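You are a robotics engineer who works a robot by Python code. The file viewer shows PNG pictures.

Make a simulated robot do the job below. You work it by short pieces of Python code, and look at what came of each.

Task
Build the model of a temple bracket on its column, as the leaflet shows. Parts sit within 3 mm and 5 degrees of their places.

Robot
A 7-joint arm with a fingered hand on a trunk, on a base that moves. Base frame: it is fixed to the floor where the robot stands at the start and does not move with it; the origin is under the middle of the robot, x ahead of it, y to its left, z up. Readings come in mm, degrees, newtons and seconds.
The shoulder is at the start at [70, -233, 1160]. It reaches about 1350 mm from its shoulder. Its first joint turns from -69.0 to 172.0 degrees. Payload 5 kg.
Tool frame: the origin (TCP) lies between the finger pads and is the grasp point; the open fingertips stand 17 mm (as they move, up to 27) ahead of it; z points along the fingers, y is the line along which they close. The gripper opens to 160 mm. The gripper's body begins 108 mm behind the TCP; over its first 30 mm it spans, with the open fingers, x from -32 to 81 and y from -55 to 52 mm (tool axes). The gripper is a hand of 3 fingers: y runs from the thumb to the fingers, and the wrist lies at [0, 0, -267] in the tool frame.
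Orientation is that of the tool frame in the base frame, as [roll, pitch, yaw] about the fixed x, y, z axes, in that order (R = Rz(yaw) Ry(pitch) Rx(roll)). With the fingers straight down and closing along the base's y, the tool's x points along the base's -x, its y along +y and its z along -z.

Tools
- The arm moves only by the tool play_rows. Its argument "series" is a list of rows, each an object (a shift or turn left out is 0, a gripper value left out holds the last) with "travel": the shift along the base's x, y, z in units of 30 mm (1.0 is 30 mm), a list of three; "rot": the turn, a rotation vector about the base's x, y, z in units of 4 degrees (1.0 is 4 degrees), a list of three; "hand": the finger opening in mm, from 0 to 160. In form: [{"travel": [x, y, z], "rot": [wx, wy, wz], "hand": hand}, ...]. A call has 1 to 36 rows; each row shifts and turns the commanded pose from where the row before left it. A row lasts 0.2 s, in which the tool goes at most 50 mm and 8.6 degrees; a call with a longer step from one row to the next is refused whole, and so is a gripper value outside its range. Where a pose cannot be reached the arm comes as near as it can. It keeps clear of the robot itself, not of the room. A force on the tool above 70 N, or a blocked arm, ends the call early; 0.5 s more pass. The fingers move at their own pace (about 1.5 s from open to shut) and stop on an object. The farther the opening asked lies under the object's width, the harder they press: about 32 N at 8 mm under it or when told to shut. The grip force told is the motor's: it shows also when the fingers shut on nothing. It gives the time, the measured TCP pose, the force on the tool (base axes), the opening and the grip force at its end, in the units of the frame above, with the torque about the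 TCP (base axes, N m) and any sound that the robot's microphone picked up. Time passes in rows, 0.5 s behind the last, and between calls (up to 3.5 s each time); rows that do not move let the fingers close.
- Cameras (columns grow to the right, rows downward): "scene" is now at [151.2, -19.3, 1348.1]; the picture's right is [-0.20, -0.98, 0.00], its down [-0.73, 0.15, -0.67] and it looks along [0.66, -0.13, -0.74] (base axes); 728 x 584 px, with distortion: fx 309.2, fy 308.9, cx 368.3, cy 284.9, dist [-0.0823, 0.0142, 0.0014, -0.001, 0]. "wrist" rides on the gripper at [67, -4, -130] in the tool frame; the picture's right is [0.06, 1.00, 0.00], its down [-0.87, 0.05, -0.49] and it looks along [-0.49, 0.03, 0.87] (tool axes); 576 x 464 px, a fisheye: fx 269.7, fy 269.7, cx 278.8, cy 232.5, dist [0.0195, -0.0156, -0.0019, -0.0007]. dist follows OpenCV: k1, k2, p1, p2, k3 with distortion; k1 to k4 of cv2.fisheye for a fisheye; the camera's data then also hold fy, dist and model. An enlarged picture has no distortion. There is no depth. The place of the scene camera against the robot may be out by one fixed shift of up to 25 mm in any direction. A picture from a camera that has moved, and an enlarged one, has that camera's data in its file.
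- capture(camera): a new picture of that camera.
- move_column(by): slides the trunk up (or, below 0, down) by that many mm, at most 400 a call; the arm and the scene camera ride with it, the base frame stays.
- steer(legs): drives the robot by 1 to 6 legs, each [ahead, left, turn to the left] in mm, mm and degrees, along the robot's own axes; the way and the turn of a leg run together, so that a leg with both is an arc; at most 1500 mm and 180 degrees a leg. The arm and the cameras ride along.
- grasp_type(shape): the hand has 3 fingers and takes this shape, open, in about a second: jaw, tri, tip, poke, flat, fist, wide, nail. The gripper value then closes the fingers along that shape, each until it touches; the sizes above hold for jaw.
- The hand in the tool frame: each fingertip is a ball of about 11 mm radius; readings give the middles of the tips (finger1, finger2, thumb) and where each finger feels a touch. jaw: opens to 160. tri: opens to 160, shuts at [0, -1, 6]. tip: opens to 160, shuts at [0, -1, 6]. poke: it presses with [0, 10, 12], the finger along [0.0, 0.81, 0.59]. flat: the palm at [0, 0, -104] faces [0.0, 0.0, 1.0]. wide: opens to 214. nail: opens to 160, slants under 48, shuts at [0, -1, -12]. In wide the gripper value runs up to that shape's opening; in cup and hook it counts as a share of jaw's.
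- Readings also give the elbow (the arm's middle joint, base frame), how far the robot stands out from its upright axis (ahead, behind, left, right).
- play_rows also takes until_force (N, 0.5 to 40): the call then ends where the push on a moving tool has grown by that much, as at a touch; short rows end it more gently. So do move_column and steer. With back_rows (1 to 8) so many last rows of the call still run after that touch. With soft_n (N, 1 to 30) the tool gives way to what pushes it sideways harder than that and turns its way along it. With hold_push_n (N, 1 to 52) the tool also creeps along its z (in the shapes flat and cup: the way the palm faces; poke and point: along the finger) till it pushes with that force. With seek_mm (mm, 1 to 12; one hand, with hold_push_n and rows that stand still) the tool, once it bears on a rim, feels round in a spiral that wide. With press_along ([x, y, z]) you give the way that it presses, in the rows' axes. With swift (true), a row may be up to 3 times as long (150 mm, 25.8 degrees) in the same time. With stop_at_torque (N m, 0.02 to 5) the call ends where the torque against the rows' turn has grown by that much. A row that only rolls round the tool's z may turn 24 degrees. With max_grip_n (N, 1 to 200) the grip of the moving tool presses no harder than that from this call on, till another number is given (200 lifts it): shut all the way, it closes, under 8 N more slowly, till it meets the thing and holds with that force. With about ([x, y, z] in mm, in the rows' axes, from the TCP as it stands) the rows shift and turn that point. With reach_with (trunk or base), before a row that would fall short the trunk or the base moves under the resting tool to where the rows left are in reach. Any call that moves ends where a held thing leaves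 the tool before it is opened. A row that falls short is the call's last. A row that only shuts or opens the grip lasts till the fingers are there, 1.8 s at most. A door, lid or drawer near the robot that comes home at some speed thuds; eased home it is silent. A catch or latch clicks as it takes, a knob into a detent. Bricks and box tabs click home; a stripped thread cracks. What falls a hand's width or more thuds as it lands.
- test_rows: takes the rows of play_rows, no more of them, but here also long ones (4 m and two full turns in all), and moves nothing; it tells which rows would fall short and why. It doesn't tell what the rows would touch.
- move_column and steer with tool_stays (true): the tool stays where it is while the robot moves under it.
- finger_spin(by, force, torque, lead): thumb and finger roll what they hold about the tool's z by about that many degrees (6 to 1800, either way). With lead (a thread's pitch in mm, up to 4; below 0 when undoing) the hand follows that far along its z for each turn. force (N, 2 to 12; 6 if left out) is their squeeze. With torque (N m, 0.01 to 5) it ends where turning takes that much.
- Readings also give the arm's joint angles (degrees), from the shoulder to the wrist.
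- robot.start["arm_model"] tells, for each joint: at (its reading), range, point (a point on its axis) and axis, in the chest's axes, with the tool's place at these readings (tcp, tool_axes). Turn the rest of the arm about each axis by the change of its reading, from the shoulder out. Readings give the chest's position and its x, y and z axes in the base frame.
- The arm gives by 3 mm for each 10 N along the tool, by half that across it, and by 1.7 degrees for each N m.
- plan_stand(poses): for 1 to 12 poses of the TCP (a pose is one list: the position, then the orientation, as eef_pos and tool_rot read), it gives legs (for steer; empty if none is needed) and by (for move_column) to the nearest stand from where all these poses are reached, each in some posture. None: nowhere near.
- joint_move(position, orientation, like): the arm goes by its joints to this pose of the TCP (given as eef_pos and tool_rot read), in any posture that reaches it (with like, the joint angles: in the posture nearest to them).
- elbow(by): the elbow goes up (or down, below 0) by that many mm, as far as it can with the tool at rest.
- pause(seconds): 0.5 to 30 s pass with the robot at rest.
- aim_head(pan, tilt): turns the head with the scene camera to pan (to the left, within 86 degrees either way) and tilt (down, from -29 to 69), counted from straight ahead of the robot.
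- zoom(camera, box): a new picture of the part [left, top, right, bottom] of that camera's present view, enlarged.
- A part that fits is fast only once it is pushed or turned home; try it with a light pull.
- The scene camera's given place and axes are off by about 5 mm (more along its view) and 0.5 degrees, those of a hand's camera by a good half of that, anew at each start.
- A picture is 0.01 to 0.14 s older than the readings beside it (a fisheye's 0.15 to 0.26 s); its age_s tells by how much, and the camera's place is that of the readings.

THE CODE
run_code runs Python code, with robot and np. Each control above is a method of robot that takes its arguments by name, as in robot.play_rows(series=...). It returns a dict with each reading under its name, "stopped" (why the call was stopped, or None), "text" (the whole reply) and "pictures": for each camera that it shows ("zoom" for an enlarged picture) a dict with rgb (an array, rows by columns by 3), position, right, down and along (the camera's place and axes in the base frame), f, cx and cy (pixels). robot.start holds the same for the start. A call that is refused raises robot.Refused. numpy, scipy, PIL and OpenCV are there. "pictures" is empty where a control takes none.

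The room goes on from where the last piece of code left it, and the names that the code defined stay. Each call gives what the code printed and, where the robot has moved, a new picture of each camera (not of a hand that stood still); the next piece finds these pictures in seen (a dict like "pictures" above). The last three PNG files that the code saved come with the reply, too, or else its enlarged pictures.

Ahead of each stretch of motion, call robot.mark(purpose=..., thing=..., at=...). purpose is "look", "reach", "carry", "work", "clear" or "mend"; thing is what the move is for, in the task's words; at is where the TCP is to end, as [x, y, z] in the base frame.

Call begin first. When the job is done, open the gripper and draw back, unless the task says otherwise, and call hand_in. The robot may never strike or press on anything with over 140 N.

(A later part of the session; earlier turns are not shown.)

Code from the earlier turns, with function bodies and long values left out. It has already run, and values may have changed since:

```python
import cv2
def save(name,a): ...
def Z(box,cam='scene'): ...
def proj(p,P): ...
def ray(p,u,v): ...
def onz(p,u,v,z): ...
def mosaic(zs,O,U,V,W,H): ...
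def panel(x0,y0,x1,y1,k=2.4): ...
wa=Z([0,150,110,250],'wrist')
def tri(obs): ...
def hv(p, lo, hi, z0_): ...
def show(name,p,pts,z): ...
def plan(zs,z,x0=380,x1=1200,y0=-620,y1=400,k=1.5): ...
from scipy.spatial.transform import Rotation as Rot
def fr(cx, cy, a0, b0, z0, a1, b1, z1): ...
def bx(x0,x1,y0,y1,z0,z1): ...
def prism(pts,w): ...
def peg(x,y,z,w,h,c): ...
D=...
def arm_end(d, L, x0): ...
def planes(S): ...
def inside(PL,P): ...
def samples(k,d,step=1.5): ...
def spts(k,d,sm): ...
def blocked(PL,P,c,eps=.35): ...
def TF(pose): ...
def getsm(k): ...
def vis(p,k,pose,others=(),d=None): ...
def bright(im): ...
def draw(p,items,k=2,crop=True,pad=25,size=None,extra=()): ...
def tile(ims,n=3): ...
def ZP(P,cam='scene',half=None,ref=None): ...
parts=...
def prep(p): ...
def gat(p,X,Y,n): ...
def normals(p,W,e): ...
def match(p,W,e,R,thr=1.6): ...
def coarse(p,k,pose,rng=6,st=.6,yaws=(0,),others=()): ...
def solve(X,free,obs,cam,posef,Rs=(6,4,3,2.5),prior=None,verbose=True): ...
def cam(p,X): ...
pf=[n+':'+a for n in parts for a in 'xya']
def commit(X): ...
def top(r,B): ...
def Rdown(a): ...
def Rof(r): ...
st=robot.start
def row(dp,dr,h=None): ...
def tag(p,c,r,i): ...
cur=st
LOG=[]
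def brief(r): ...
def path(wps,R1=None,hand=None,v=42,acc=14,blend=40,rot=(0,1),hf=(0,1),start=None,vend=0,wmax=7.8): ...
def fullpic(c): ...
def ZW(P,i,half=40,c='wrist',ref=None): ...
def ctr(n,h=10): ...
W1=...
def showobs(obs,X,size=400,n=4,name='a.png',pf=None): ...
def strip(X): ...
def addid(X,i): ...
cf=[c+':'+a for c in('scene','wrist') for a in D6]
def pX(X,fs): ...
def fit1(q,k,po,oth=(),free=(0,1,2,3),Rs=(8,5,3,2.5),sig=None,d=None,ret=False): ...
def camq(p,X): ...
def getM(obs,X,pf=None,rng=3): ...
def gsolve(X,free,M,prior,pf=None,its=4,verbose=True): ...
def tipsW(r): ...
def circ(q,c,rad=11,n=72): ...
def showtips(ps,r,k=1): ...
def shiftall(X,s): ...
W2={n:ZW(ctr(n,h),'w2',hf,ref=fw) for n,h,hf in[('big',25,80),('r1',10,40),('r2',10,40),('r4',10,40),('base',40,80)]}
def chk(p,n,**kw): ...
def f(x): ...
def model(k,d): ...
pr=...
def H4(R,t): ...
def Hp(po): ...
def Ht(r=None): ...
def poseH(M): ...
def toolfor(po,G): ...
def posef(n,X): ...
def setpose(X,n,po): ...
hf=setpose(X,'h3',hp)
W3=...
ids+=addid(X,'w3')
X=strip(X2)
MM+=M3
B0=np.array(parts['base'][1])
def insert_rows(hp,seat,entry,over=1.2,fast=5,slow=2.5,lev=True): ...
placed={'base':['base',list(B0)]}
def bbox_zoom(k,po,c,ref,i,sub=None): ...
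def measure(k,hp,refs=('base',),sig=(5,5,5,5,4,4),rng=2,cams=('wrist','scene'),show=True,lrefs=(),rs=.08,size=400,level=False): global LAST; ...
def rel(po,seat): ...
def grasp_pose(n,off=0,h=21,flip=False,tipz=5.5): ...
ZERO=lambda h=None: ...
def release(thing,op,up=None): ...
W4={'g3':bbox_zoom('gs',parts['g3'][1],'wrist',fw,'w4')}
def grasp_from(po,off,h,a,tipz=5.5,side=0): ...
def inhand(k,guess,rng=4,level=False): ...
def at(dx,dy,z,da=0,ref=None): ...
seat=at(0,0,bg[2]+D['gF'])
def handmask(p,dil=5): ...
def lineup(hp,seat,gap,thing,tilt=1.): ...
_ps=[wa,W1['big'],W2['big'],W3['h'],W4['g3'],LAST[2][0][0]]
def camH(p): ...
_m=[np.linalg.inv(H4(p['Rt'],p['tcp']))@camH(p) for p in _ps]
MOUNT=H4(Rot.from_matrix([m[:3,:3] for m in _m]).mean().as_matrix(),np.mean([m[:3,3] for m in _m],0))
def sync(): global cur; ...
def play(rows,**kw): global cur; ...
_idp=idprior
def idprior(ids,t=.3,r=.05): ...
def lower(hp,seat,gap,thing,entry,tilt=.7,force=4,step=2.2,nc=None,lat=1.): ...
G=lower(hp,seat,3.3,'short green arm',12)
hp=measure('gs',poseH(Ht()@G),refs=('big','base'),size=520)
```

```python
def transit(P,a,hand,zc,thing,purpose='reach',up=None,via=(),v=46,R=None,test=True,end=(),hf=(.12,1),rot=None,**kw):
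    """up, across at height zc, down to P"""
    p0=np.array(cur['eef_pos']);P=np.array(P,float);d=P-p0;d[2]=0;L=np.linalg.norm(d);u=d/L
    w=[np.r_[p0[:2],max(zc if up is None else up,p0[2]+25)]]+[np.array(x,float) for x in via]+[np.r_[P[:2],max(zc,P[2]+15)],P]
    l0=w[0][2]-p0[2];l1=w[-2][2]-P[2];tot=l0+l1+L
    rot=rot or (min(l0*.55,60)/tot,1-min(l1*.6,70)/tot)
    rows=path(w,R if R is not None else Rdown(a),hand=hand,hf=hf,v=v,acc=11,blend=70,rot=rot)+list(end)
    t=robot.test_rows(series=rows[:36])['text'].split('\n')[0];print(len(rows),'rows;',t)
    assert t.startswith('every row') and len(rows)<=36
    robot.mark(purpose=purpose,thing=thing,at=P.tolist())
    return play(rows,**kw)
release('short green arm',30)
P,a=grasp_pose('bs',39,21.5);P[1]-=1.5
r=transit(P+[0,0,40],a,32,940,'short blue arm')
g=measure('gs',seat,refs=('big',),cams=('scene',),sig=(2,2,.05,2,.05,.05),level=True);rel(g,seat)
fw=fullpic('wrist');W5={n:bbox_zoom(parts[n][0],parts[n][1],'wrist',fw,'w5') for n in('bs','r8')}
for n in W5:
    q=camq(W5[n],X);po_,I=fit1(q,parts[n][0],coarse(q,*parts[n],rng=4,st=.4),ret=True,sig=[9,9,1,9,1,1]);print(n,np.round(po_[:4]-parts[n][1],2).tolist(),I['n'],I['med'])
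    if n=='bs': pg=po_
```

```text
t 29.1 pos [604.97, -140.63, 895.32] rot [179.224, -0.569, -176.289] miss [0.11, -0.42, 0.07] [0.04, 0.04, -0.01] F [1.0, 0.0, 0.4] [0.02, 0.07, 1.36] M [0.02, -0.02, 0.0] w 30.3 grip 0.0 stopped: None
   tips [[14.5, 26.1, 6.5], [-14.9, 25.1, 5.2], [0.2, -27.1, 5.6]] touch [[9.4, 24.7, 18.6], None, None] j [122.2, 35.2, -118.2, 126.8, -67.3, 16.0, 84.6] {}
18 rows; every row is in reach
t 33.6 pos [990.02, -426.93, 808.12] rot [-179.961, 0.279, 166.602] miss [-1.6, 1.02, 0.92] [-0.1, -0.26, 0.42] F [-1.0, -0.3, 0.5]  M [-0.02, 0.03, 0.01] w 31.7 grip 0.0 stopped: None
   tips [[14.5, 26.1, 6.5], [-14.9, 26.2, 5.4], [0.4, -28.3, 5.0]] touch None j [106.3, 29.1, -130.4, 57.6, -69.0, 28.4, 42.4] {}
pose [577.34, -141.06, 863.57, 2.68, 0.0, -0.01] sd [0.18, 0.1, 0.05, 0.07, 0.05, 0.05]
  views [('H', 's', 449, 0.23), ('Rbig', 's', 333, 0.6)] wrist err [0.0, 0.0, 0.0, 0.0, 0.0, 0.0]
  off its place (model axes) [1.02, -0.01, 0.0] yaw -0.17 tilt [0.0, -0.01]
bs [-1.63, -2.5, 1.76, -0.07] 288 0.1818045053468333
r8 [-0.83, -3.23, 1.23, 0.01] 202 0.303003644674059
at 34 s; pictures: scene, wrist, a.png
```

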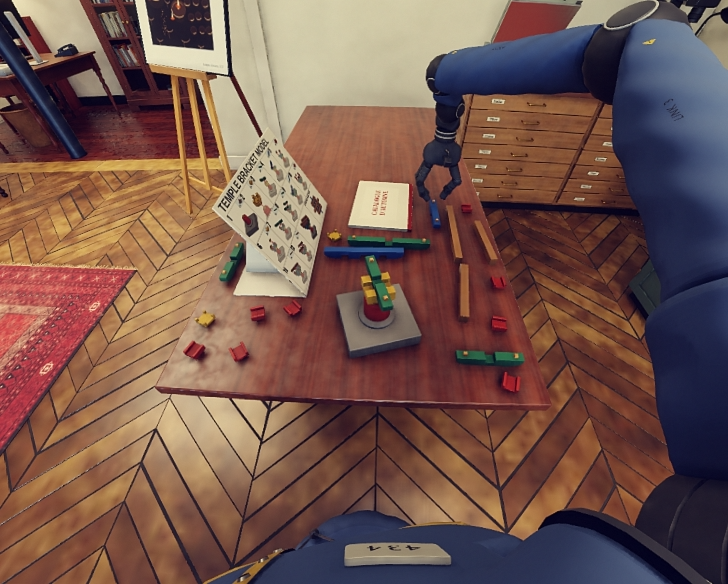

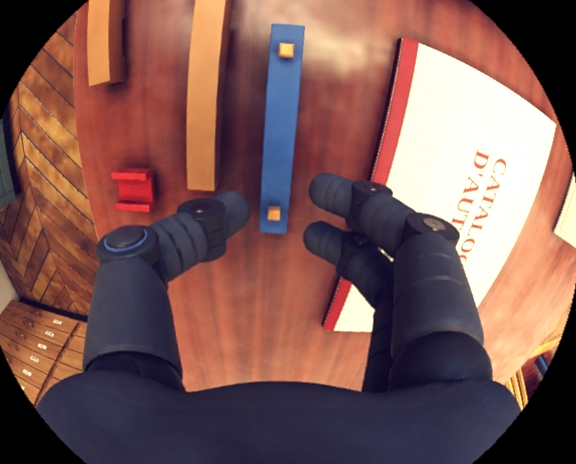

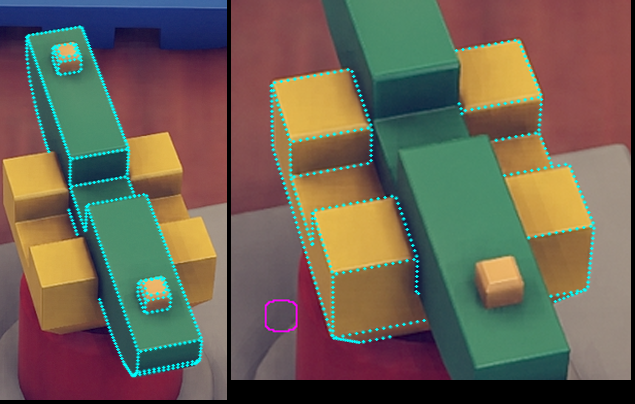

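```python
placed['g0']=['gs',list(g[:4])]
for n in('ml',): W5[n]=bbox_zoom(parts[n][0],parts[n][1],'wrist',fw,'w5')
ids+=addid(X,'w4')+addid(X,'w5')
M45=getM([(W4['g3'],'gs','g3',[])]+[(W5[n],parts[n][0],n,[]) for n in W5],X,rng=4)
pr.update(_idp(ids,.5,.12))
X2=gsolve(X,pf+cf+ids+['T']+hf,MM+M45,pr)
pX(X2,cf+ids+['T']);pX(X2,['base:x','base:y','base:a']);print(np.round(X2['_r'][-4:],2).tolist())
for n in parts: print(n,np.round(np.array(posef(n,X2))-parts[n][1],1).tolist(),end='; ')
```

```text
n 15028 median px 0.28
{'scene:dx': (8.62, 0.59), 'scene:dy': (-11.38, 0.7), 'scene:dz': (-5.74, 1.06), 'scene:rx': (-0.46, 0.02), 'scene:ry': (-0.34, 0.03), 'scene:rz': (0.06, 0.04), 'wrist:dx': (0.39, 0.48), 'wrist:dy': (0.37, 0.48), 'wrist:dz': (-3.26, 0.99), 'wrist:rx': (0.11, 0.06), 'wrist:ry': (-0.21, 0.06), 'wrist:rz': (0.21, 0.07), 'w0:dx': (0.17, 0.41), 'w0:dy': (-0.29, 0.34), 'w0:dz': (0.43, 0.37), 'w0:rx': (-0.06, 0.06), 'w0:ry': (-0.13, 0.07), 'w0:rz': (-0.01, 0.06), 'w1:dx': (0.68, 0.3), 'w1:dy': (0.25, 0.3), 'w1:dz': (-0.31, 0.29), 'w1:rx': (-0.02, 0.07), 'w1:ry': (0.08, 0.07), 'w1:rz': (-0.04, 0.06), 'w2:dx': (-0.01, 0.31), 'w2:dy': (-0.17, 0.35), 'w2:dz': (0.33, 0.3), 'w2:rx': (-0.09, 0.07), 'w2:ry': (0.01, 0.08), 'w2:rz': (-0.01, 0.07), 'w3:dx': (-0.79, 0.31), 'w3:dy': (-0.33, 0.29), 'w3:dz': (0.26, 0.25), 'w3:rx': (0.04, 0.06), 'w3:ry': (-0.01, 0.06), 'w3:rz': (0.06, 0.05), 'w4:dx': (-0.08, 0.39), 'w4:dy': (0.29, 0.39), 'w4:dz': (0.6, 0.32), 'w4:rx': (0.04, 0.1), 'w4:ry': (-0.02, 0.1), 'w4:rz': (-0.0, 0.09), 'w5:dx': (0.04, 0.4), 'w5:dy': (0.28, 0.37), 'w5:dz': (-1.3, 0.29), 'w5:rx': (0.09, 0.09), 'w5:ry': (0.02, 0.1), 'w5:rz': (-0.03, 0.08), 'T': (740.47, 1.02)}
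{'base:x': (575.32, 0.55), 'base:y': (-141.2, 0.55), 'base:a': (2.77, 0.06)}
[0.24, 0.22, 0.32, 0.18]
base [-0.6, -0.6, 0.3, -0.2]; big [0.2, -0.3, 0.3, -0.2]; r1 [0.3, -0.8, 0.3, -0.2]; r2 [0.0, -0.8, 0.3, -0.2]; r3 [0.5, -0.5, 0.3, -0.2]; r4 [0.8, -0.6, 0.3, -0.2]; r5 [-1.5, 0.2, 0.3, -0.2]; r6 [-1.6, -0.4, 0.3, -0.2]; r7 [-1.8, -0.9, 0.3, -0.2]; r8 [-1.4, -2.4, 0.3, -0.2]; y1 [0.8, -0.8, 0.3, -0.2]; y2 [-0.3, -1.7, 0.3, -0.2]; g1 [-1.4, -0.1, 0.3, -0.2]; g2 [0.7, -1.5, 0.3, -0.2]; g3 [-0.2, -2.3, 0.3, -0.2]; gl [-0.8, -1.6, 0.3, -0.2]; bs [-1.6, -2.0, 0.3, -0.3]; bl [-0.6, -1.4, 0.3, -0.2]; ml [-1.7, -1.7, 0.3, -0.3]; m1 [-1.8, -1.5, 0.3, -0.2]; m2 [-1.4, -0.8, 0.3, -0.2];
at 34 s; pictures: 184_zoom.png
```

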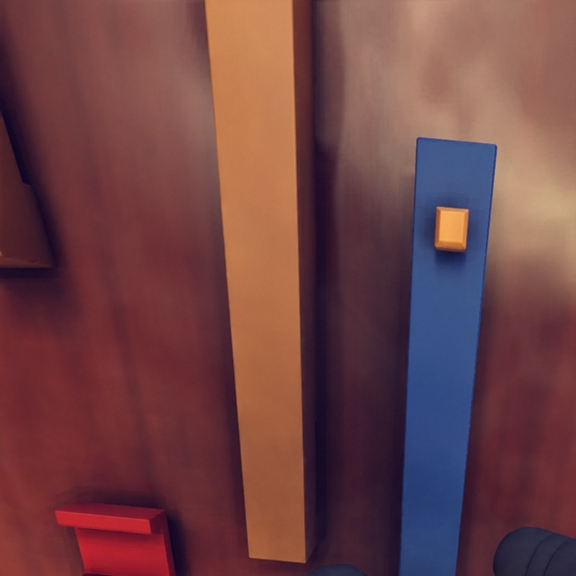

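```python
dB=np.array(posef('base',X2))-B0
for n in placed: placed[n][1]=list(np.array(placed[n][1][:4])+dB)
X=strip(X2);commit(X);MM+=M45;B0=np.array(parts['base'][1]);bg=np.array(placed['big'][1])
q=camq(W5['bs'],X);pg=fit1(q,'gs' if False else 'bs',pg,sig=[9,9,1,9,1,1]);print(pg)
P=grasp_from(pg,39,22,pg[3],side=.3)
robot.mark(purpose='reach',thing='short blue arm',at=P.tolist())
r=play(path([P],Rdown(pg[3]),v=18,acc=7,rot=(0,.5))+[ZERO(8)],max_grip_n=16)
G,po=inhand('bs',pg)
```

```text
[ 952.2 -419.1  741.   -14.1    0.     0. ]
t 35.9 pos [991.02, -428.77, 767.83] rot [179.98, -0.325, 165.633] miss [0.96, -0.43, -0.71] [0.1, 0.31, -0.26] F [-0.7, -0.3, -0.8]  M [0.02, 0.02, 0.01] w 16.5 grip 16.4 stopped: None
   tips [[14.8, 18.8, 5.7], [-15.1, 19.5, 6.3], [-0.1, -18.3, 3.4]] touch [[14.5, 10.5, 6.8], [-14.9, 10.4, 6.5], [0.1, -8.9, 4.2]] j [103.1, 28.8, -129.9, 55.8, -67.8, 27.9, 42.8] {}
in hand: pose [953.71, -419.17, 740.34, -14.11, -0.44, -0.25] in tool [38.4  0.  27.7] n 252 med 0.16 sd [0.16, 0.5, 0.28, 0.09, 1.13, 0.44]
at 36 s; pictures: scene, wrist, c.png
```

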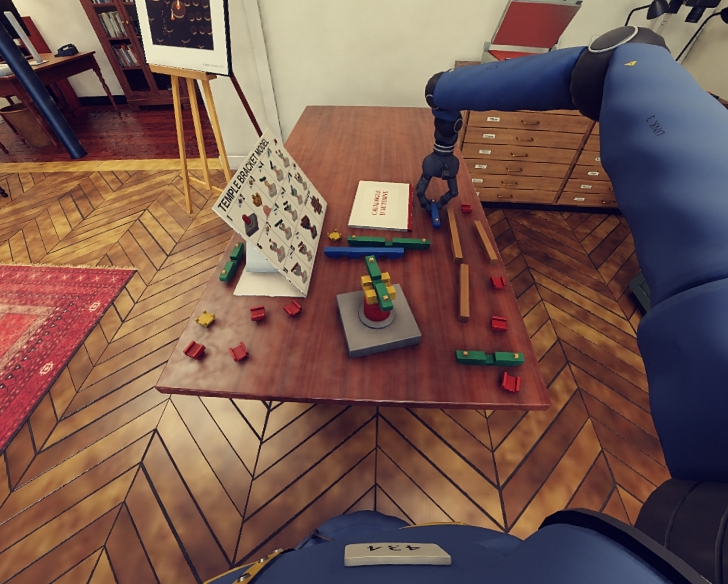

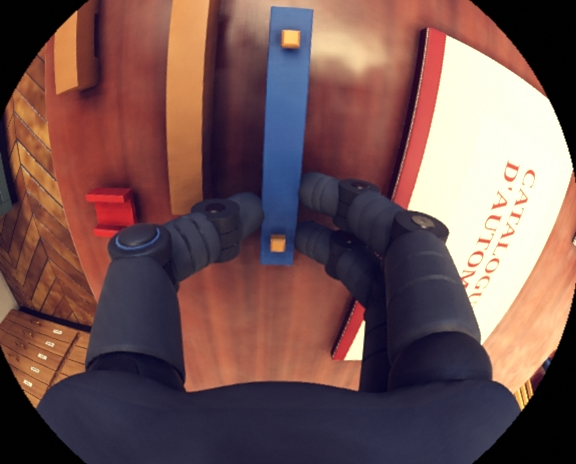

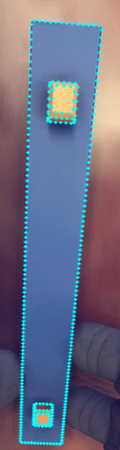

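```python
seat=at(0.4,0,bg[2]+D['gF'],90)
P,R=toolfor(seat+[0,0,27,0],G)
r=transit(P,None,None,965,'short blue arm','carry',R=R,v=42)
hp=measure('bs',poseH(Ht()@G),refs=('g0','big','base'),size=520,rs=.5);rel(hp,seat)
Y=LAST[0];print([np.round(np.array(posef('R'+n,Y))[:4]-placed[n][1],2).tolist() for n in placed])
```

```text
21 rows; every row is in reach
t 41.3 pos [575.04, -102.24, 917.44] rot [179.325, -0.185, -87.644] miss [0.29, 0.78, -0.72] [0.38, 0.23, -0.04] F [0.1, 0.5, -1.1]  M [-0.01, -0.01, 0.02] w 15.8 grip 16.0 stopped: None
   tips [[14.8, 18.8, 5.7], [-15.1, 19.5, 6.3], [-0.1, -18.3, 3.4]] touch [[14.4, 11.1, 6.1], [-14.6, 10.9, 6.3], [0.0, -9.1, 4.7]] j [128.4, 29.5, -120.9, 129.5, -61.7, 19.5, 3.5] {}
pose [575.69, -140.57, 890.01, 92.45, -1.37, -0.85] sd [0.28, 0.15, 0.23, 0.1, 0.47, 0.15]
  views [('H', 'w', 271, 0.33), ('Rg0', 'w', 374, 0.33), ('Rbig', 'w', 82, 0.26), ('Rbase', 'w', 100, 0.43), ('H', 's', 305, 0.32), ('Rg0', 's', 258, 0.41), ('Rbig', 's', 226, 0.25), ('Rbase', 's', 166, 0.36)] wrist err [-0.75, -0.69, 0.32, 0.12, 0.07, -0.02]
  off its place (model axes) [-0.36, 1.09, 26.18] yaw -0.20 tilt [-1.37, -0.85]
[[0.37, -0.08, -0.28, 0.07], [0.11, 0.1, -0.07, -0.62], [-0.09, 0.17, 0.16, 0.06]]
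at 41 s; pictures: scene, wrist, a.png
```

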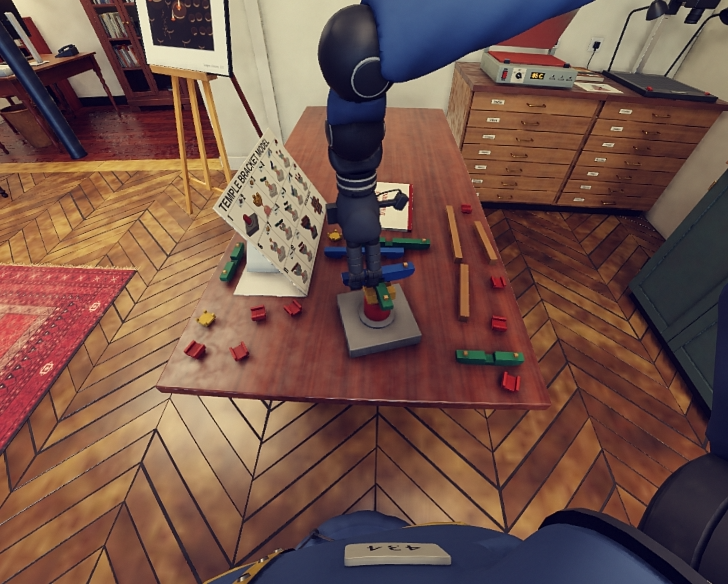

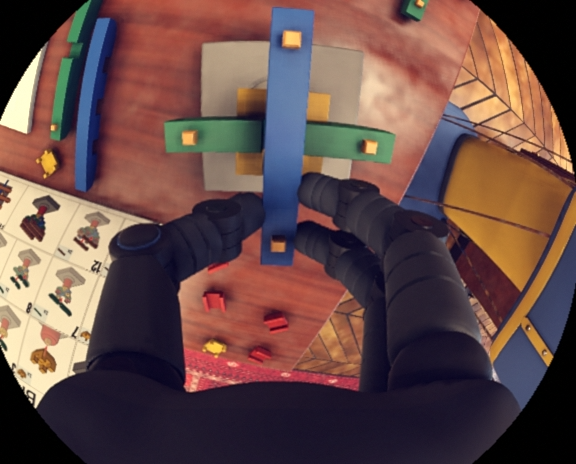

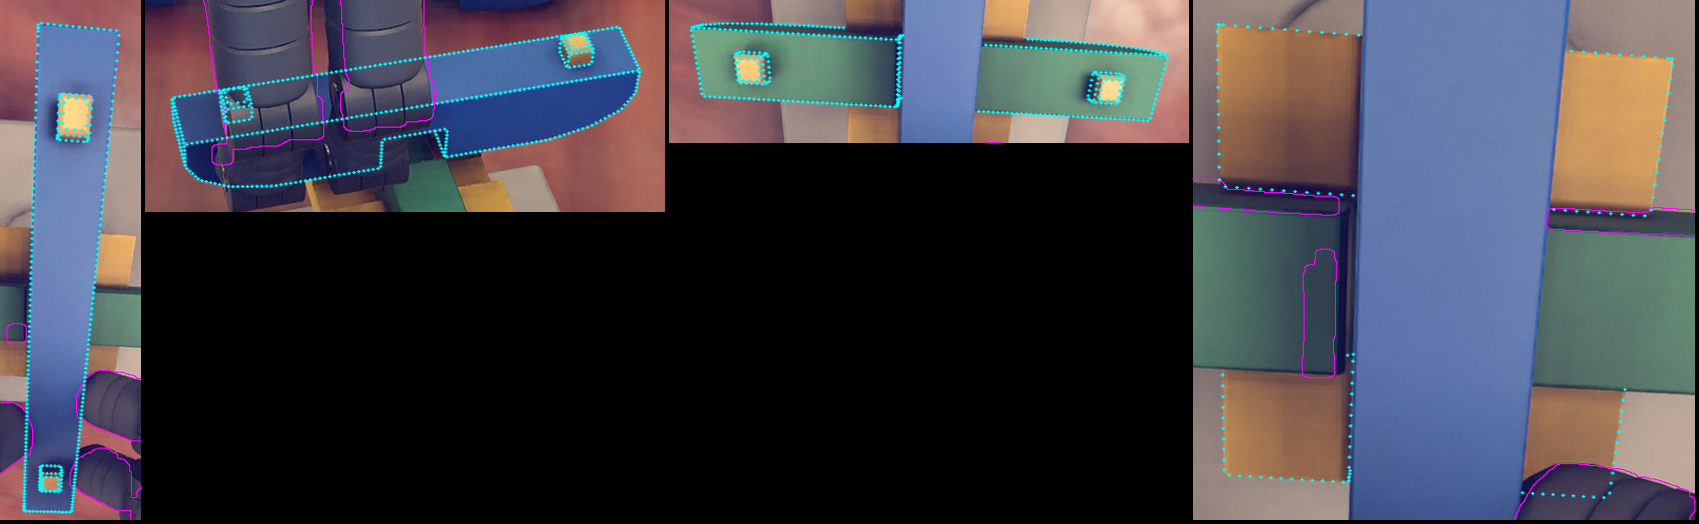

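```python
for n in('big','g0'): placed[n][1]=list(np.array(posef('R'+n,Y))[:4])
bg=np.array(placed['big'][1]);g0=np.array(placed['g0'][1])
seat=np.array([(bg[0]+g0[0])/2,g0[1],g0[2],90+(bg[3]+g0[3])/2])
G=lineup(hp,seat,15,'short blue arm',tilt=.8)
hp=measure('bs',poseH(Ht()@G),refs=('g0','big','base'),size=520);rel(hp,seat)
```

```text
line up by [1.15, -0.54, -11.5] [-0.72, 1.07, -0.16]
t 42.1 pos [576.43, -104.31, 906.18] rot [178.246, -1.239, -87.757] miss [0.24, -1.53, 0.24] [-0.38, -0.03, 0.04] F [0.6, -0.5, -0.3]  M [0.02, 0.0, 0.04] w 15.8 grip 16.3 stopped: None
   tips [[14.8, 18.8, 5.7], [-15.1, 19.5, 6.3], [-0.1, -18.3, 3.4]] touch [[14.4, 10.1, 5.6], [-15.0, 10.9, 5.4], [-0.3, -9.2, 4.8]] j [127.4, 28.4, -122.1, 128.8, -61.5, 19.3, 3.1] {}
pose [576.56, -141.83, 878.52, 92.56, -0.0, -0.13] sd [0.24, 0.11, 0.17, 0.09, 0.48, 0.16]
  views [('H', 'w', 271, 0.51), ('Rg0', 'w', 365, 0.43), ('Rbig', 'w', 108, 0.48), ('Rbase', 'w', 91, 0.58), ('H', 's', 305, 0.48), ('Rg0', 's', 216, 0.36), ('Rbig', 's', 192, 0.36), ('Rbase', 's', 160, 0.45)] wrist err [-0.23, 1.04, 0.34, 0.15, 0.14, 0.17]
  off its place (model axes) [0.32, -0.39, 14.53] yaw 0.28 tilt [-0.0, -0.13]
at 42 s; pictures: scene, wrist, a.png
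```

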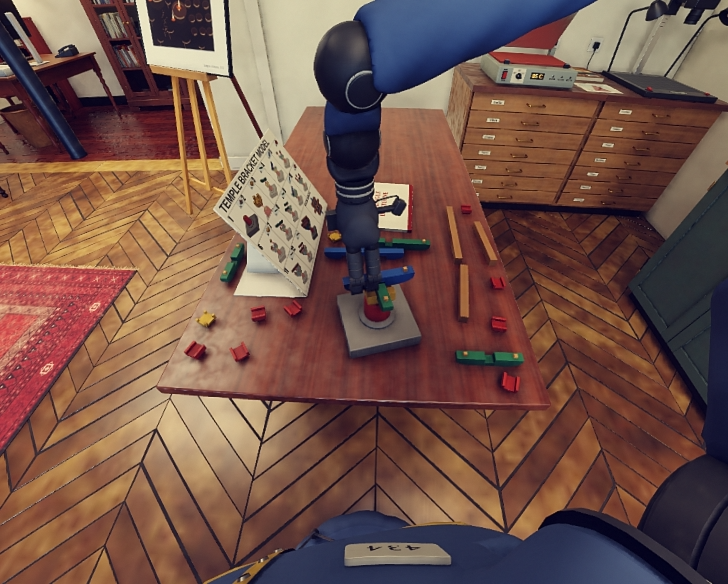

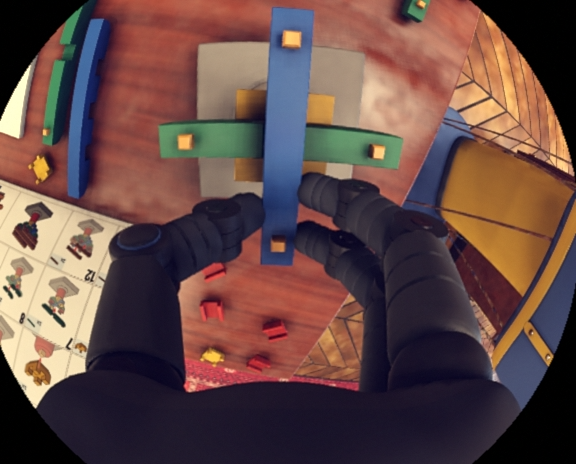

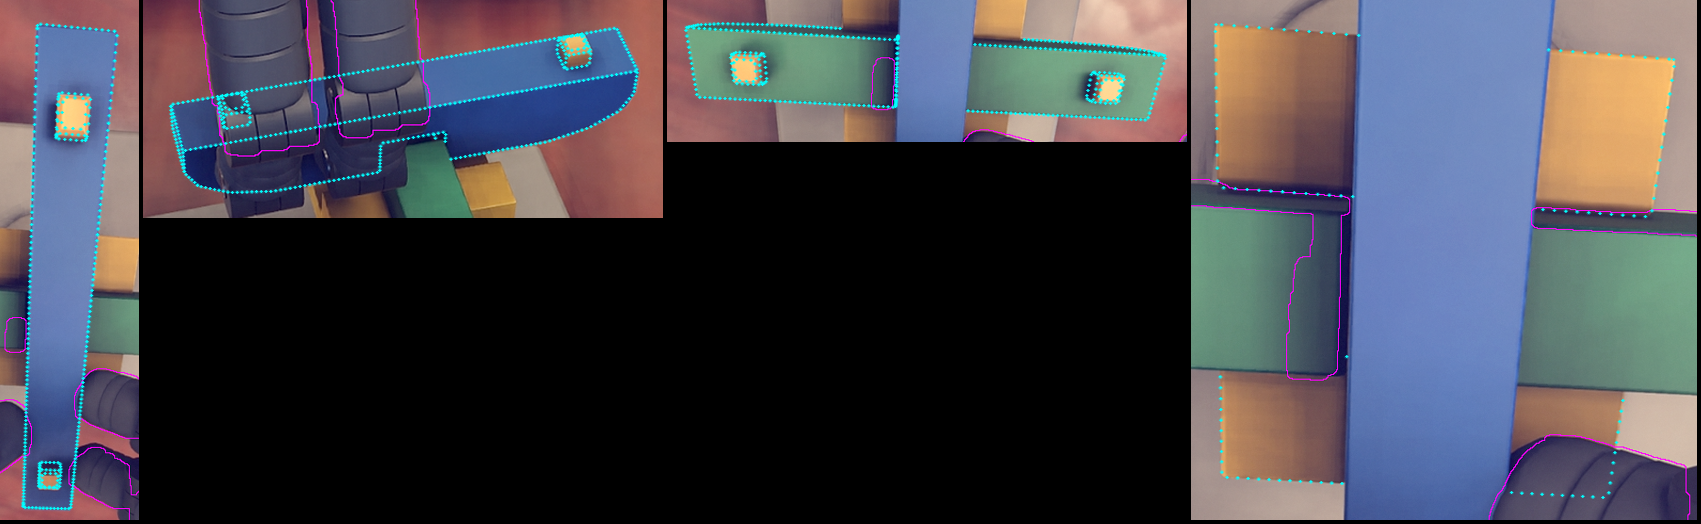

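```python
G=lower(hp,seat,3.8,'short blue arm',12.7,step=1.8,tilt=0)
hp=measure('bs',poseH(Ht()@G),refs=('g0','big','base'),size=520,rs=.3);rel(hp,seat)
```

```text
lower by [-0.15, 0.38, -10.73] [-0.0, 0.0, -0.28]
t 43.8 pos [576.68, -102.93, 895.03] rot [178.259, -1.102, -88.149] miss [0.4, 1.0, -0.42] [0.14, -0.01, -0.12] F [0.1, -0.3, -0.7]  M [0.02, 0.02, 0.03] w 15.4 grip 16.3 stopped: None
   tips [[14.6, 17.8, 6.1], [-14.6, 18.0, 6.3], [0.0, -18.8, 5.2]] touch [[15.1, 10.3, 6.6], [-15.1, 9.7, 5.3], [-0.5, -9.5, 5.2]] j [126.4, 28.2, -122.2, 128.8, -61.3, 18.2, 3.8] {}
pose [576.26, -141.17, 867.39, 91.89, 0.62, -0.14] sd [0.28, 0.14, 0.21, 0.11, 0.52, 0.16]
  views [('H', 'w', 248, 0.34), ('Rg0', 'w', 348, 0.42), ('Rbig', 'w', 111, 0.49), ('Rbase', 'w', 65, 0.22), ('H', 's', 262, 0.25), ('Rg0', 's', 207, 0.33), ('Rbig', 's', 178, 0.37), ('Rbase', 's', 139, 0.4)] wrist err [-0.65, 0.24, 0.2, -0.02, 0.12, -0.04]
  off its place (model axes) [0.05, 0.28, 3.4] yaw -0.39 tilt [0.62, -0.14]
at 44 s; pictures: scene, wrist, a.png
```

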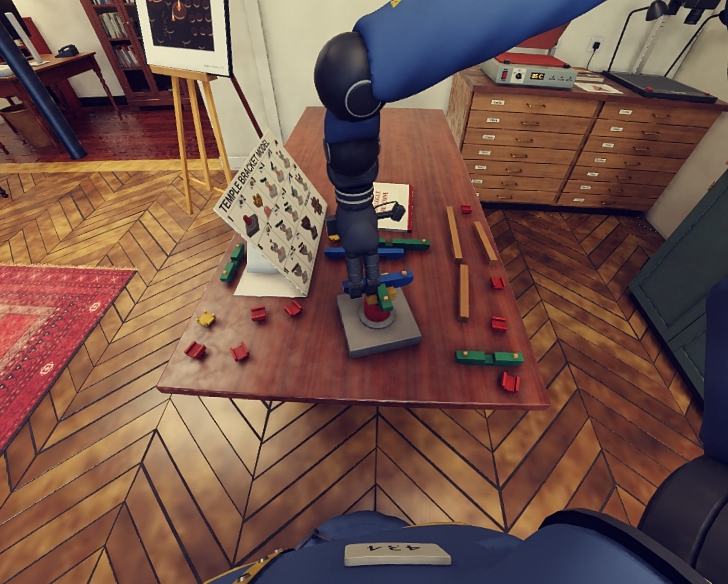

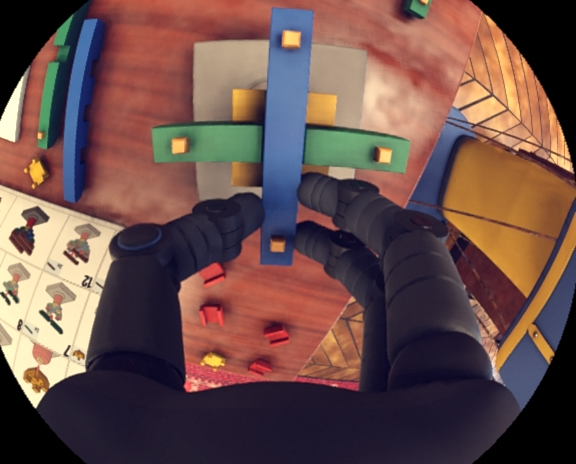

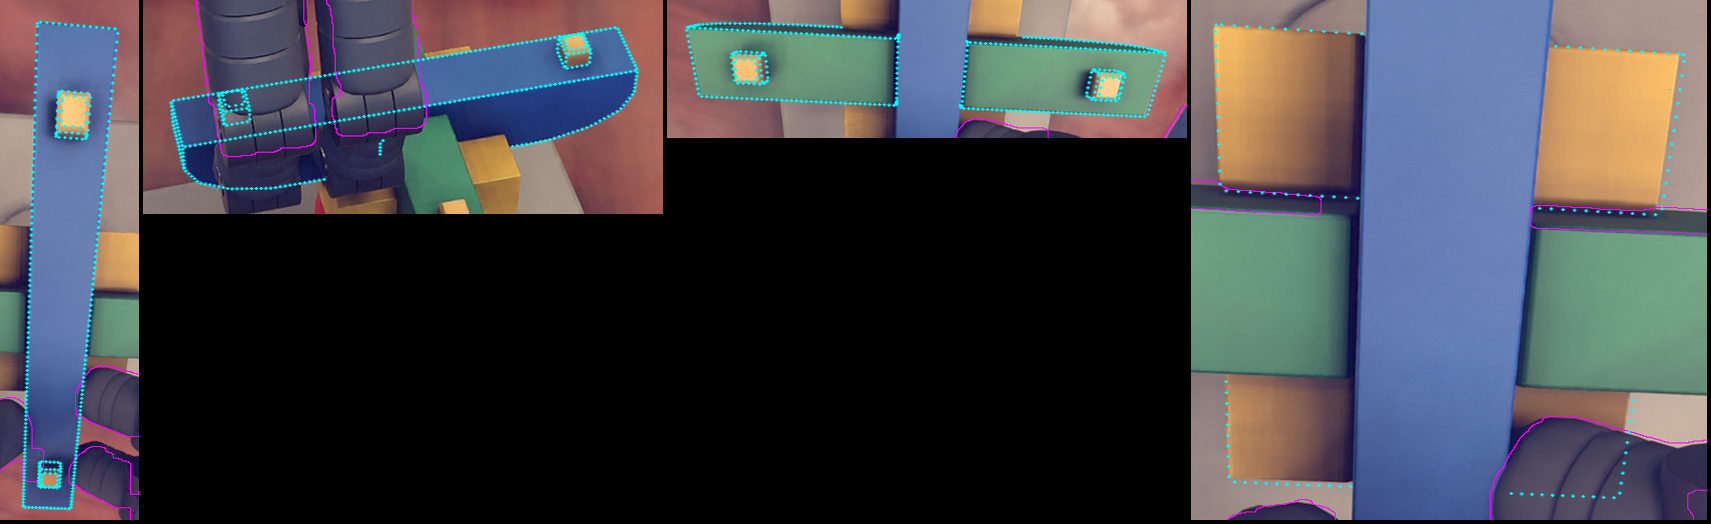

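```python
Y=LAST[0]
for n in('big','g0'): placed[n][1]=list(np.array(posef('R'+n,Y))[:4])
placed['b0']=['bs',[hp[0],hp[1],placed['g0'][1][2],hp[3]]]
release('short blue arm',28)
P,a=grasp_pose('r6',0,13.5)
r=transit(P+[0,0,50],a,None,945,'red block')
r=robot.grasp_type(shape='tip');cur=r;sync();print(r['text'])
```

```text
t 45.0 pos [576.59, -102.86, 895.22] rot [178.264, -1.114, -88.151] miss [-0.09, 0.07, 0.19] [-0.01, -0.01, -0.0] F [0.3, -0.5, 0.6] [-0.15, -0.24, -0.22] M [-0.05, 0.0, -0.01] w 27.4 grip 0.1 stopped: None
   tips [[15.0, 24.6, 5.9], [-15.3, 24.7, 6.1], [-0.7, -25.7, 5.4]] touch None j [126.4, 28.2, -122.2, 128.8, -61.3, 18.2, 3.8] {}
14 rows; every row is in reach
t 48.1 pos [505.32, -420.97, 809.85] rot [179.912, -0.053, -113.814] miss [-0.83, -0.74, 0.38] [-0.01, 0.1, 0.09] F [-0.1, 0.7, 1.1]  M [-0.02, 0.01, 0.01] w 27.6 grip 0.1 stopped: None
   tips [[15.0, 24.6, 5.9], [-15.3, 24.7, 6.1], [-0.7, -25.7, 5.4]] touch None j [129.8, 69.2, -136.1, 135.2, -75.2, 3.2, -5.3] {}
time: 49.0
eef_pos: [505.0, -420.6, 809.3]
tool_rot: [-180.0, 0.0, -113.7]
wrist_force: [0.1, -1.1, -0.4]
moment: [-0.01, -0.02, 0.0]
width: 159.6
finger_force: 0.0
shape: tip
fingertips: [[15.0, 89.2, 7.4], [-14.5, 88.1, 6.5], [0.0, -89.1, 5.8]]
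joint angles: [129.8, 69.3, -136.1, 135.2, -75.1, 3.2, -5.3]
elbow: [256.5, -749.8, 1279.7]
trunk travel left (down, up): [-550.0, 390.0]
robot x, y, heading: [0.6, 3.4, -0.1]
stands out: [606.0, 280.0, 280.0, 850.0]
chest position: [3.1, -5.1, 1159.9]
chest axes: [[1.0, 0.0, -0.0028], [0.0, 1.0, 0.0054], [0.0028, -0.0054, 1.0]]
head pan, tilt: [-11.4, 47.7]
at 49 s; pictures: scene, wrist
```

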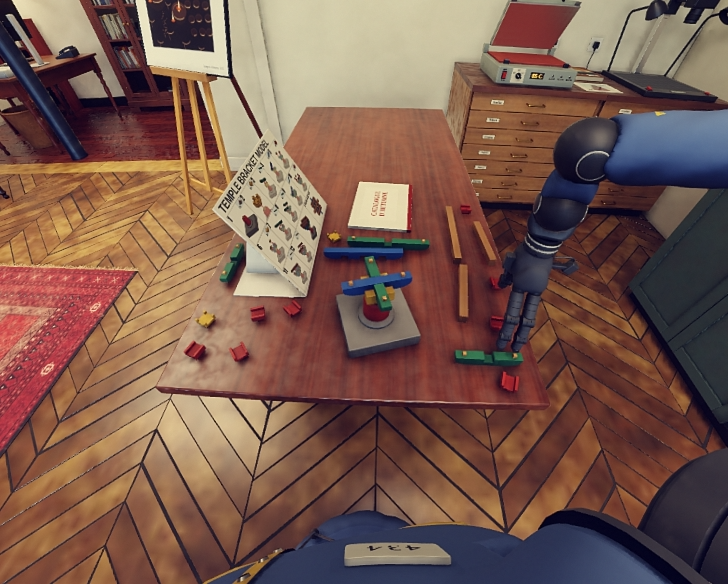

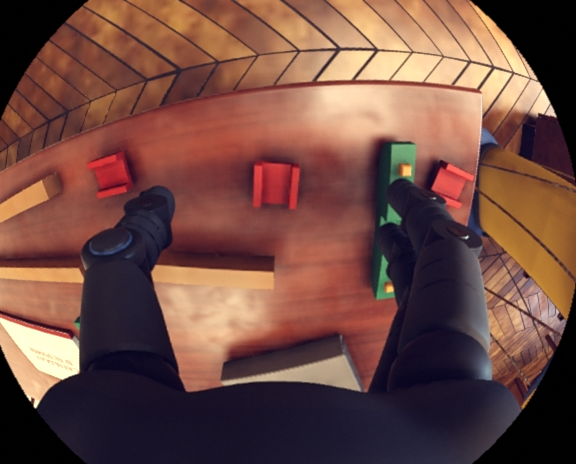

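```python
def look(n,sig=(9,9,1,9,1,1),show=None):
    fw=fullpic('wrist');k,po0=parts[n];p=bbox_zoom(k,po0,'wrist',fw,None);q=camq(p,X)
    po_,I=fit1(q,k,coarse(q,k,po0,rng=4,st=.4),ret=True,sig=list(sig));print(n,'seen at',np.round(po_[:4]-po0[:4],2).tolist(),I['n'],round(I['med'],2))
    if show: save(show,draw(q,[(k,po_)],size=400))
    return po_
pg=look('r6')
b0=measure('bs',placed['b0'][1],refs=('big','g0'),cams=('scene',),sig=(2,2,.3,2,.5,.5));rel(b0,seat)
P=grasp_from(pg,0,13.5,pg[3],side=.3)
robot.mark(purpose='reach',thing='red block',at=P.tolist())
p0=np.array(cur['eef_pos']);d=P+[0,0,28]-p0
r=play([row(d/6,[0,0,np.radians(pg[3]-(cur['tool_rot'][2]+180))/6],46)]*6)
```

```text
r6 seen at [1.52, -0.31, -0.6, 0.02] 194 0.55
pose [576.26, -141.21, 863.62, 91.68, -0.15, 0.26] sd [0.31, 0.18, 0.28, 0.28, 0.33, 0.3]
  views [('H', 's', 396, 0.19), ('Rbig', 's', 204, 0.33), ('Rg0', 's', 393, 0.24)] wrist err [0.0, 0.0, 0.0, 0.0, 0.0, 0.0]
  off its place (model axes) [0.05, 0.24, -0.37] yaw -0.61 tilt [-0.15, 0.26]
t 50.7 pos [506.85, -420.54, 786.62] rot [179.931, 0.008, -113.751] miss [-0.54, -0.12, -0.24] [-0.0, 0.0, 0.14] F [-0.2, 0.1, 0.5]  M [0.0, -0.01, 0.01] w 68.0 grip 0.1 stopped: None
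   tips [[15.0, 39.3, 7.0], [-14.7, 38.5, 5.9], [1.0, -51.9, 5.7]] touch None j [124.0, 69.8, -132.7, 134.5, -74.9, 0.5, -5.8] {}
at 51 s; pictures: scene, wrist, a.png
```

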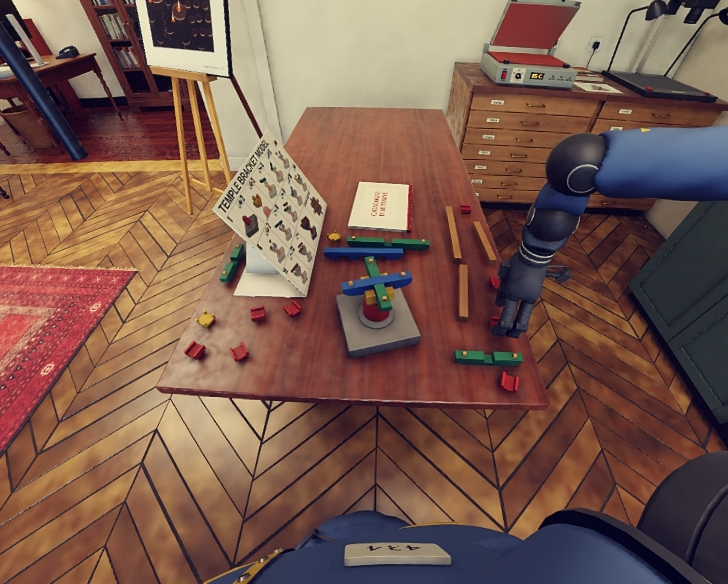

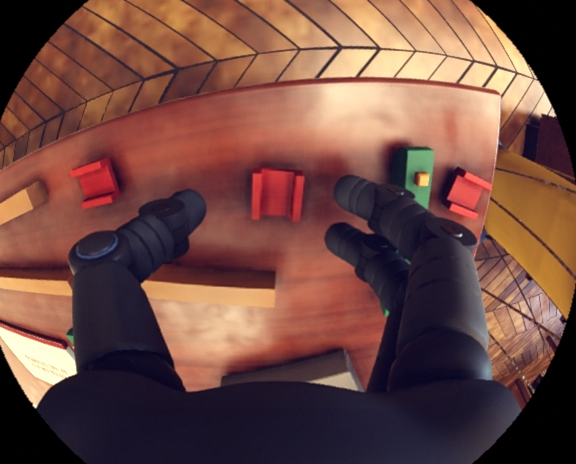

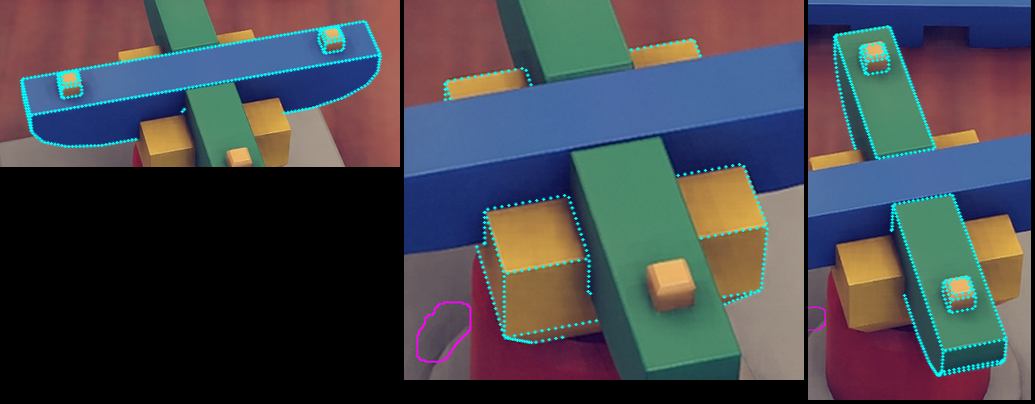

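```python
placed['b0'][1]=[b0[0],b0[1],placed['g0'][1][2],b0[3]]
pg2=look('r6');pg=(pg+pg2)/2
P=grasp_from(pg,0,14,pg[3],side=.3,tipz=6)
robot.mark(purpose='reach',thing='red block',at=P.tolist())
r=play(path([P],Rdown(pg[3]),v=10,acc=5,rot=(0,.5))+[ZERO(20)],max_grip_n=10)
G,po=inhand('red',pg)
```

```text
r6 seen at [1.38, -1.41, -0.72, 0.01] 201 0.62
t 53.5 pos [508.34, -420.73, 759.27] rot [179.95, -0.028, -113.742] miss [1.02, 0.24, -0.54] [-0.01, 0.06, 0.15] F [0.2, 0.0, -0.1]  M [0.02, -0.01, 0.0] w 30.4 grip 9.7 stopped: None
   tips [[15.3, 25.1, 6.2], [-14.8, 25.8, 5.7], [0.3, -26.0, 3.7]] touch [[15.4, 17.0, 5.8], [-14.8, 16.0, 6.4], [0.0, -15.6, 4.4]] j [120.8, 69.6, -133.2, 133.6, -72.9, -2.3, -6.6] {}
in hand: pose [508.12, -420.82, 740.15, 65.19, -1.33, -0.02] in tool [ 0.2  0.2 19.1] n 176 med 0.52 sd [0.1, 0.15, 0.23, 0.14, 0.36, 0.34]
at 53 s; pictures: scene, wrist, c.png
```

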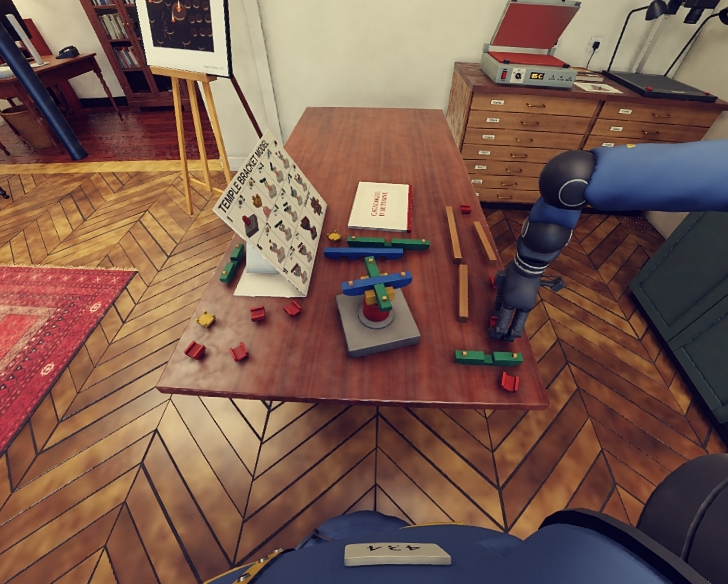

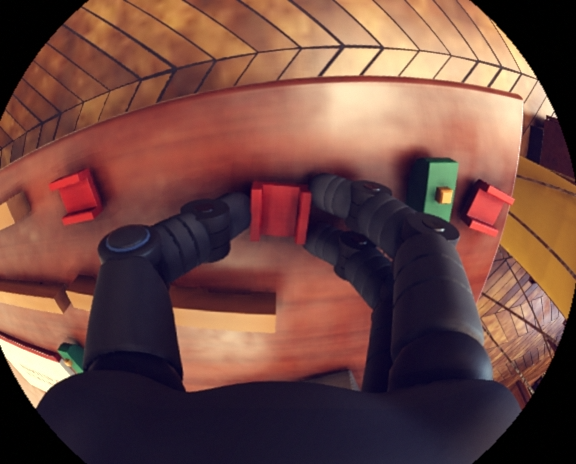

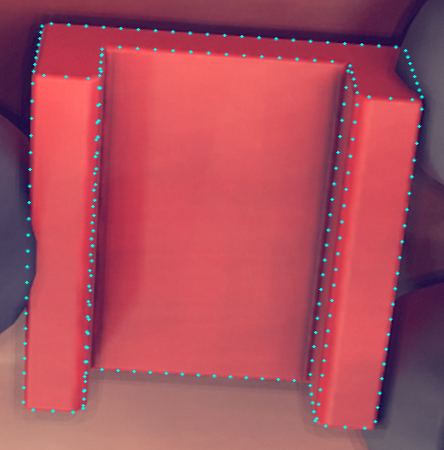

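```python
g0=np.array(placed['g0'][1])
seat=at(D['sp'],0,g0[2]+D['aH'],0,g0)
P,R=toolfor(seat+[0,0,13,0],G)
r=transit(P,None,None,960,'red block','carry',R=R,v=44)
hp=measure('red',poseH(Ht()@G),refs=('g0','b0','big'),size=450,rs=.12);rel(hp,seat)
```

```text
15 rows; every row is in reach
t 56.9 pos [628.62, -139.05, 922.99] rot [178.817, -0.278, -177.156] miss [-1.65, 1.06, 1.84] [-0.21, 0.24, -0.37] F [-0.9, -0.1, 0.2]  M [-0.01, 0.03, 0.0] w 30.8 grip 9.6 stopped: None
   tips [[15.3, 25.1, 6.2], [-14.8, 25.8, 5.7], [0.3, -26.0, 3.7]] touch [[15.4, 16.7, 6.4], [-14.9, 15.8, 6.1], [0.5, -16.3, 4.8]] j [123.6, 35.1, -117.3, 123.5, -68.4, 18.9, 82.8] {}
pose [629.3, -139.27, 902.49, 1.85, -1.33, -0.31] sd [0.16, 0.14, 0.21, 0.14, 0.37, 0.34]
  views [('H', 'w', 142, 0.67), ('Rg0', 'w', 211, 0.63), ('Rb0', 'w', 416, 0.62), ('Rbig', 'w', 118, 0.64), ('H', 's', 187, 0.69), ('Rg0', 's', 315, 0.3), ('Rb0', 's', 393, 0.24), ('Rbig', 's', 206, 0.39)] wrist err [0.72, 0.17, -0.7, -0.25, 0.13, 0.01]
  off its place (model axes) [-0.75, 0.28, 13.45] yaw -0.29 tilt [-1.33, -0.31]
at 57 s; pictures: scene, wrist, a.png
```

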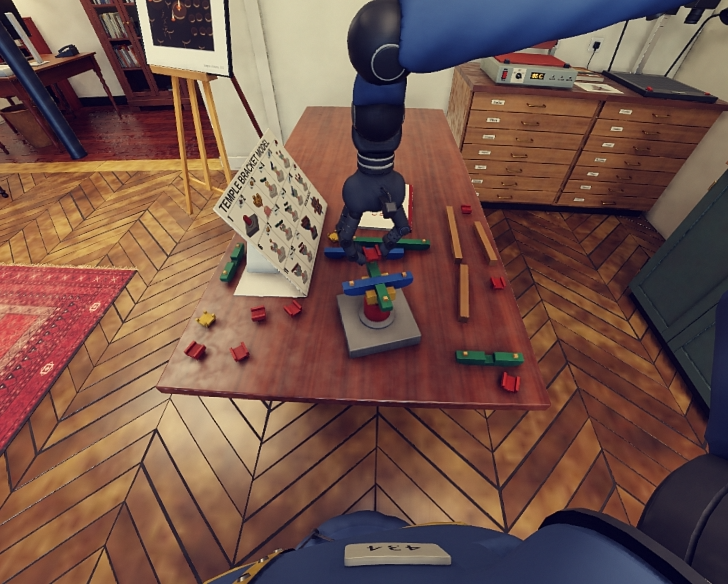

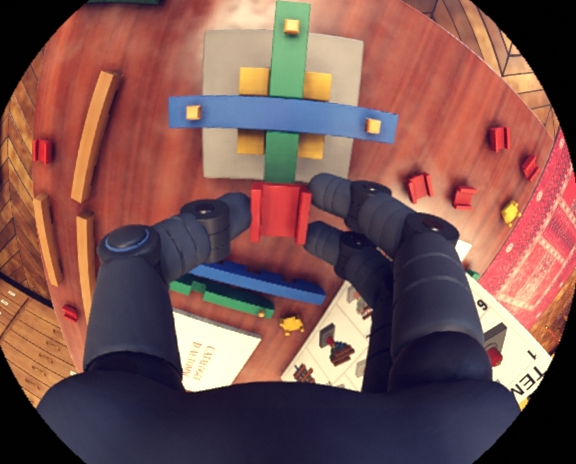

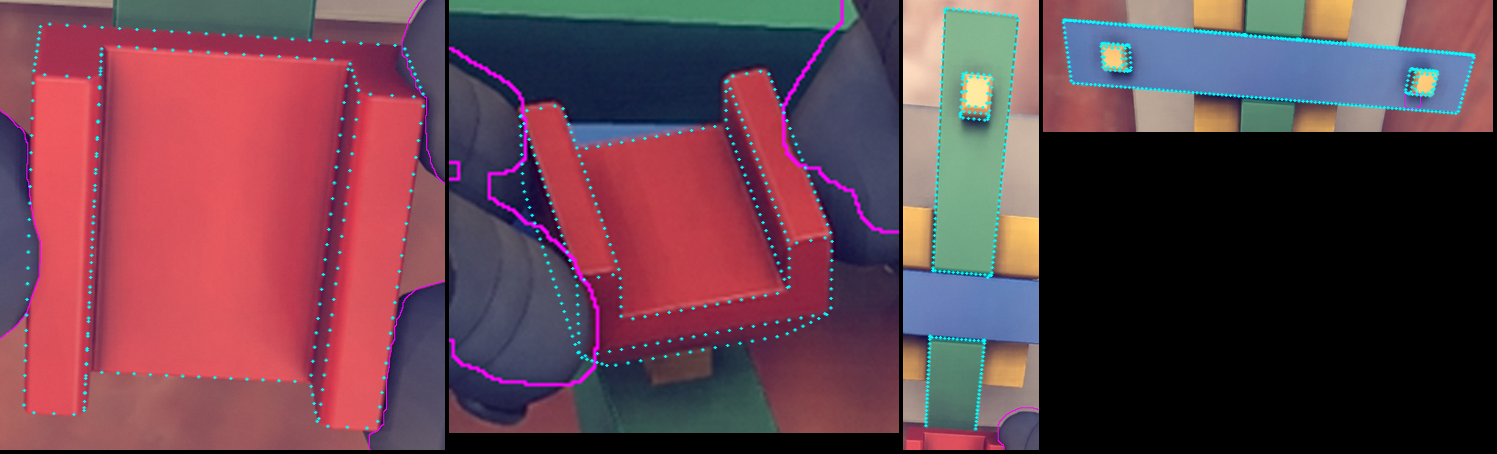

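```python
G=lower(hp,seat,-.6,'red block',7,step=2.0,force=3)
hp=measure('red',poseH(Ht()@G),refs=('g0','b0','big'),size=450,rs=.12);rel(hp,seat)
```

```text
lower by [0.85, -0.57, -14.05] [0.93, 0.25, 0.29]
t 58.8 pos [629.9, -139.81, 908.71] rot [177.829, -0.108, -176.722] miss [0.43, -0.19, -0.23] [0.07, -0.36, 0.13] F [0.1, 1.0, 0.9]  M [0.02, 0.01, -0.03] w 30.9 grip 10.1 stopped: None
   tips [[15.3, 25.1, 6.2], [-14.8, 25.8, 5.7], [0.3, -26.0, 3.7]] touch [[14.6, 16.9, 4.6], [-15.3, 16.4, 6.3], [-0.4, -15.3, 3.9]] j [122.3, 35.8, -117.5, 123.7, -67.5, 17.4, 81.9] {}
pose [630.5, -139.55, 888.55, 2.33, -0.2, -0.48] sd [0.16, 0.13, 0.21, 0.14, 0.36, 0.34]
  views [('H', 'w', 149, 0.83), ('Rg0', 'w', 251, 0.61), ('Rb0', 'w', 429, 0.55), ('Rbig', 'w', 181, 0.46), ('H', 's', 175, 0.44), ('Rg0', 's', 271, 0.38), ('Rb0', 's', 395, 0.31), ('Rbig', 's', 205, 0.48)] wrist err [0.26, -0.46, -0.03, 0.13, 0.1, -0.18]
  off its place (model axes) [0.44, -0.06, -0.49] yaw 0.18 tilt [-0.2, -0.48]
at 59 s; pictures: scene, wrist, a.png
```

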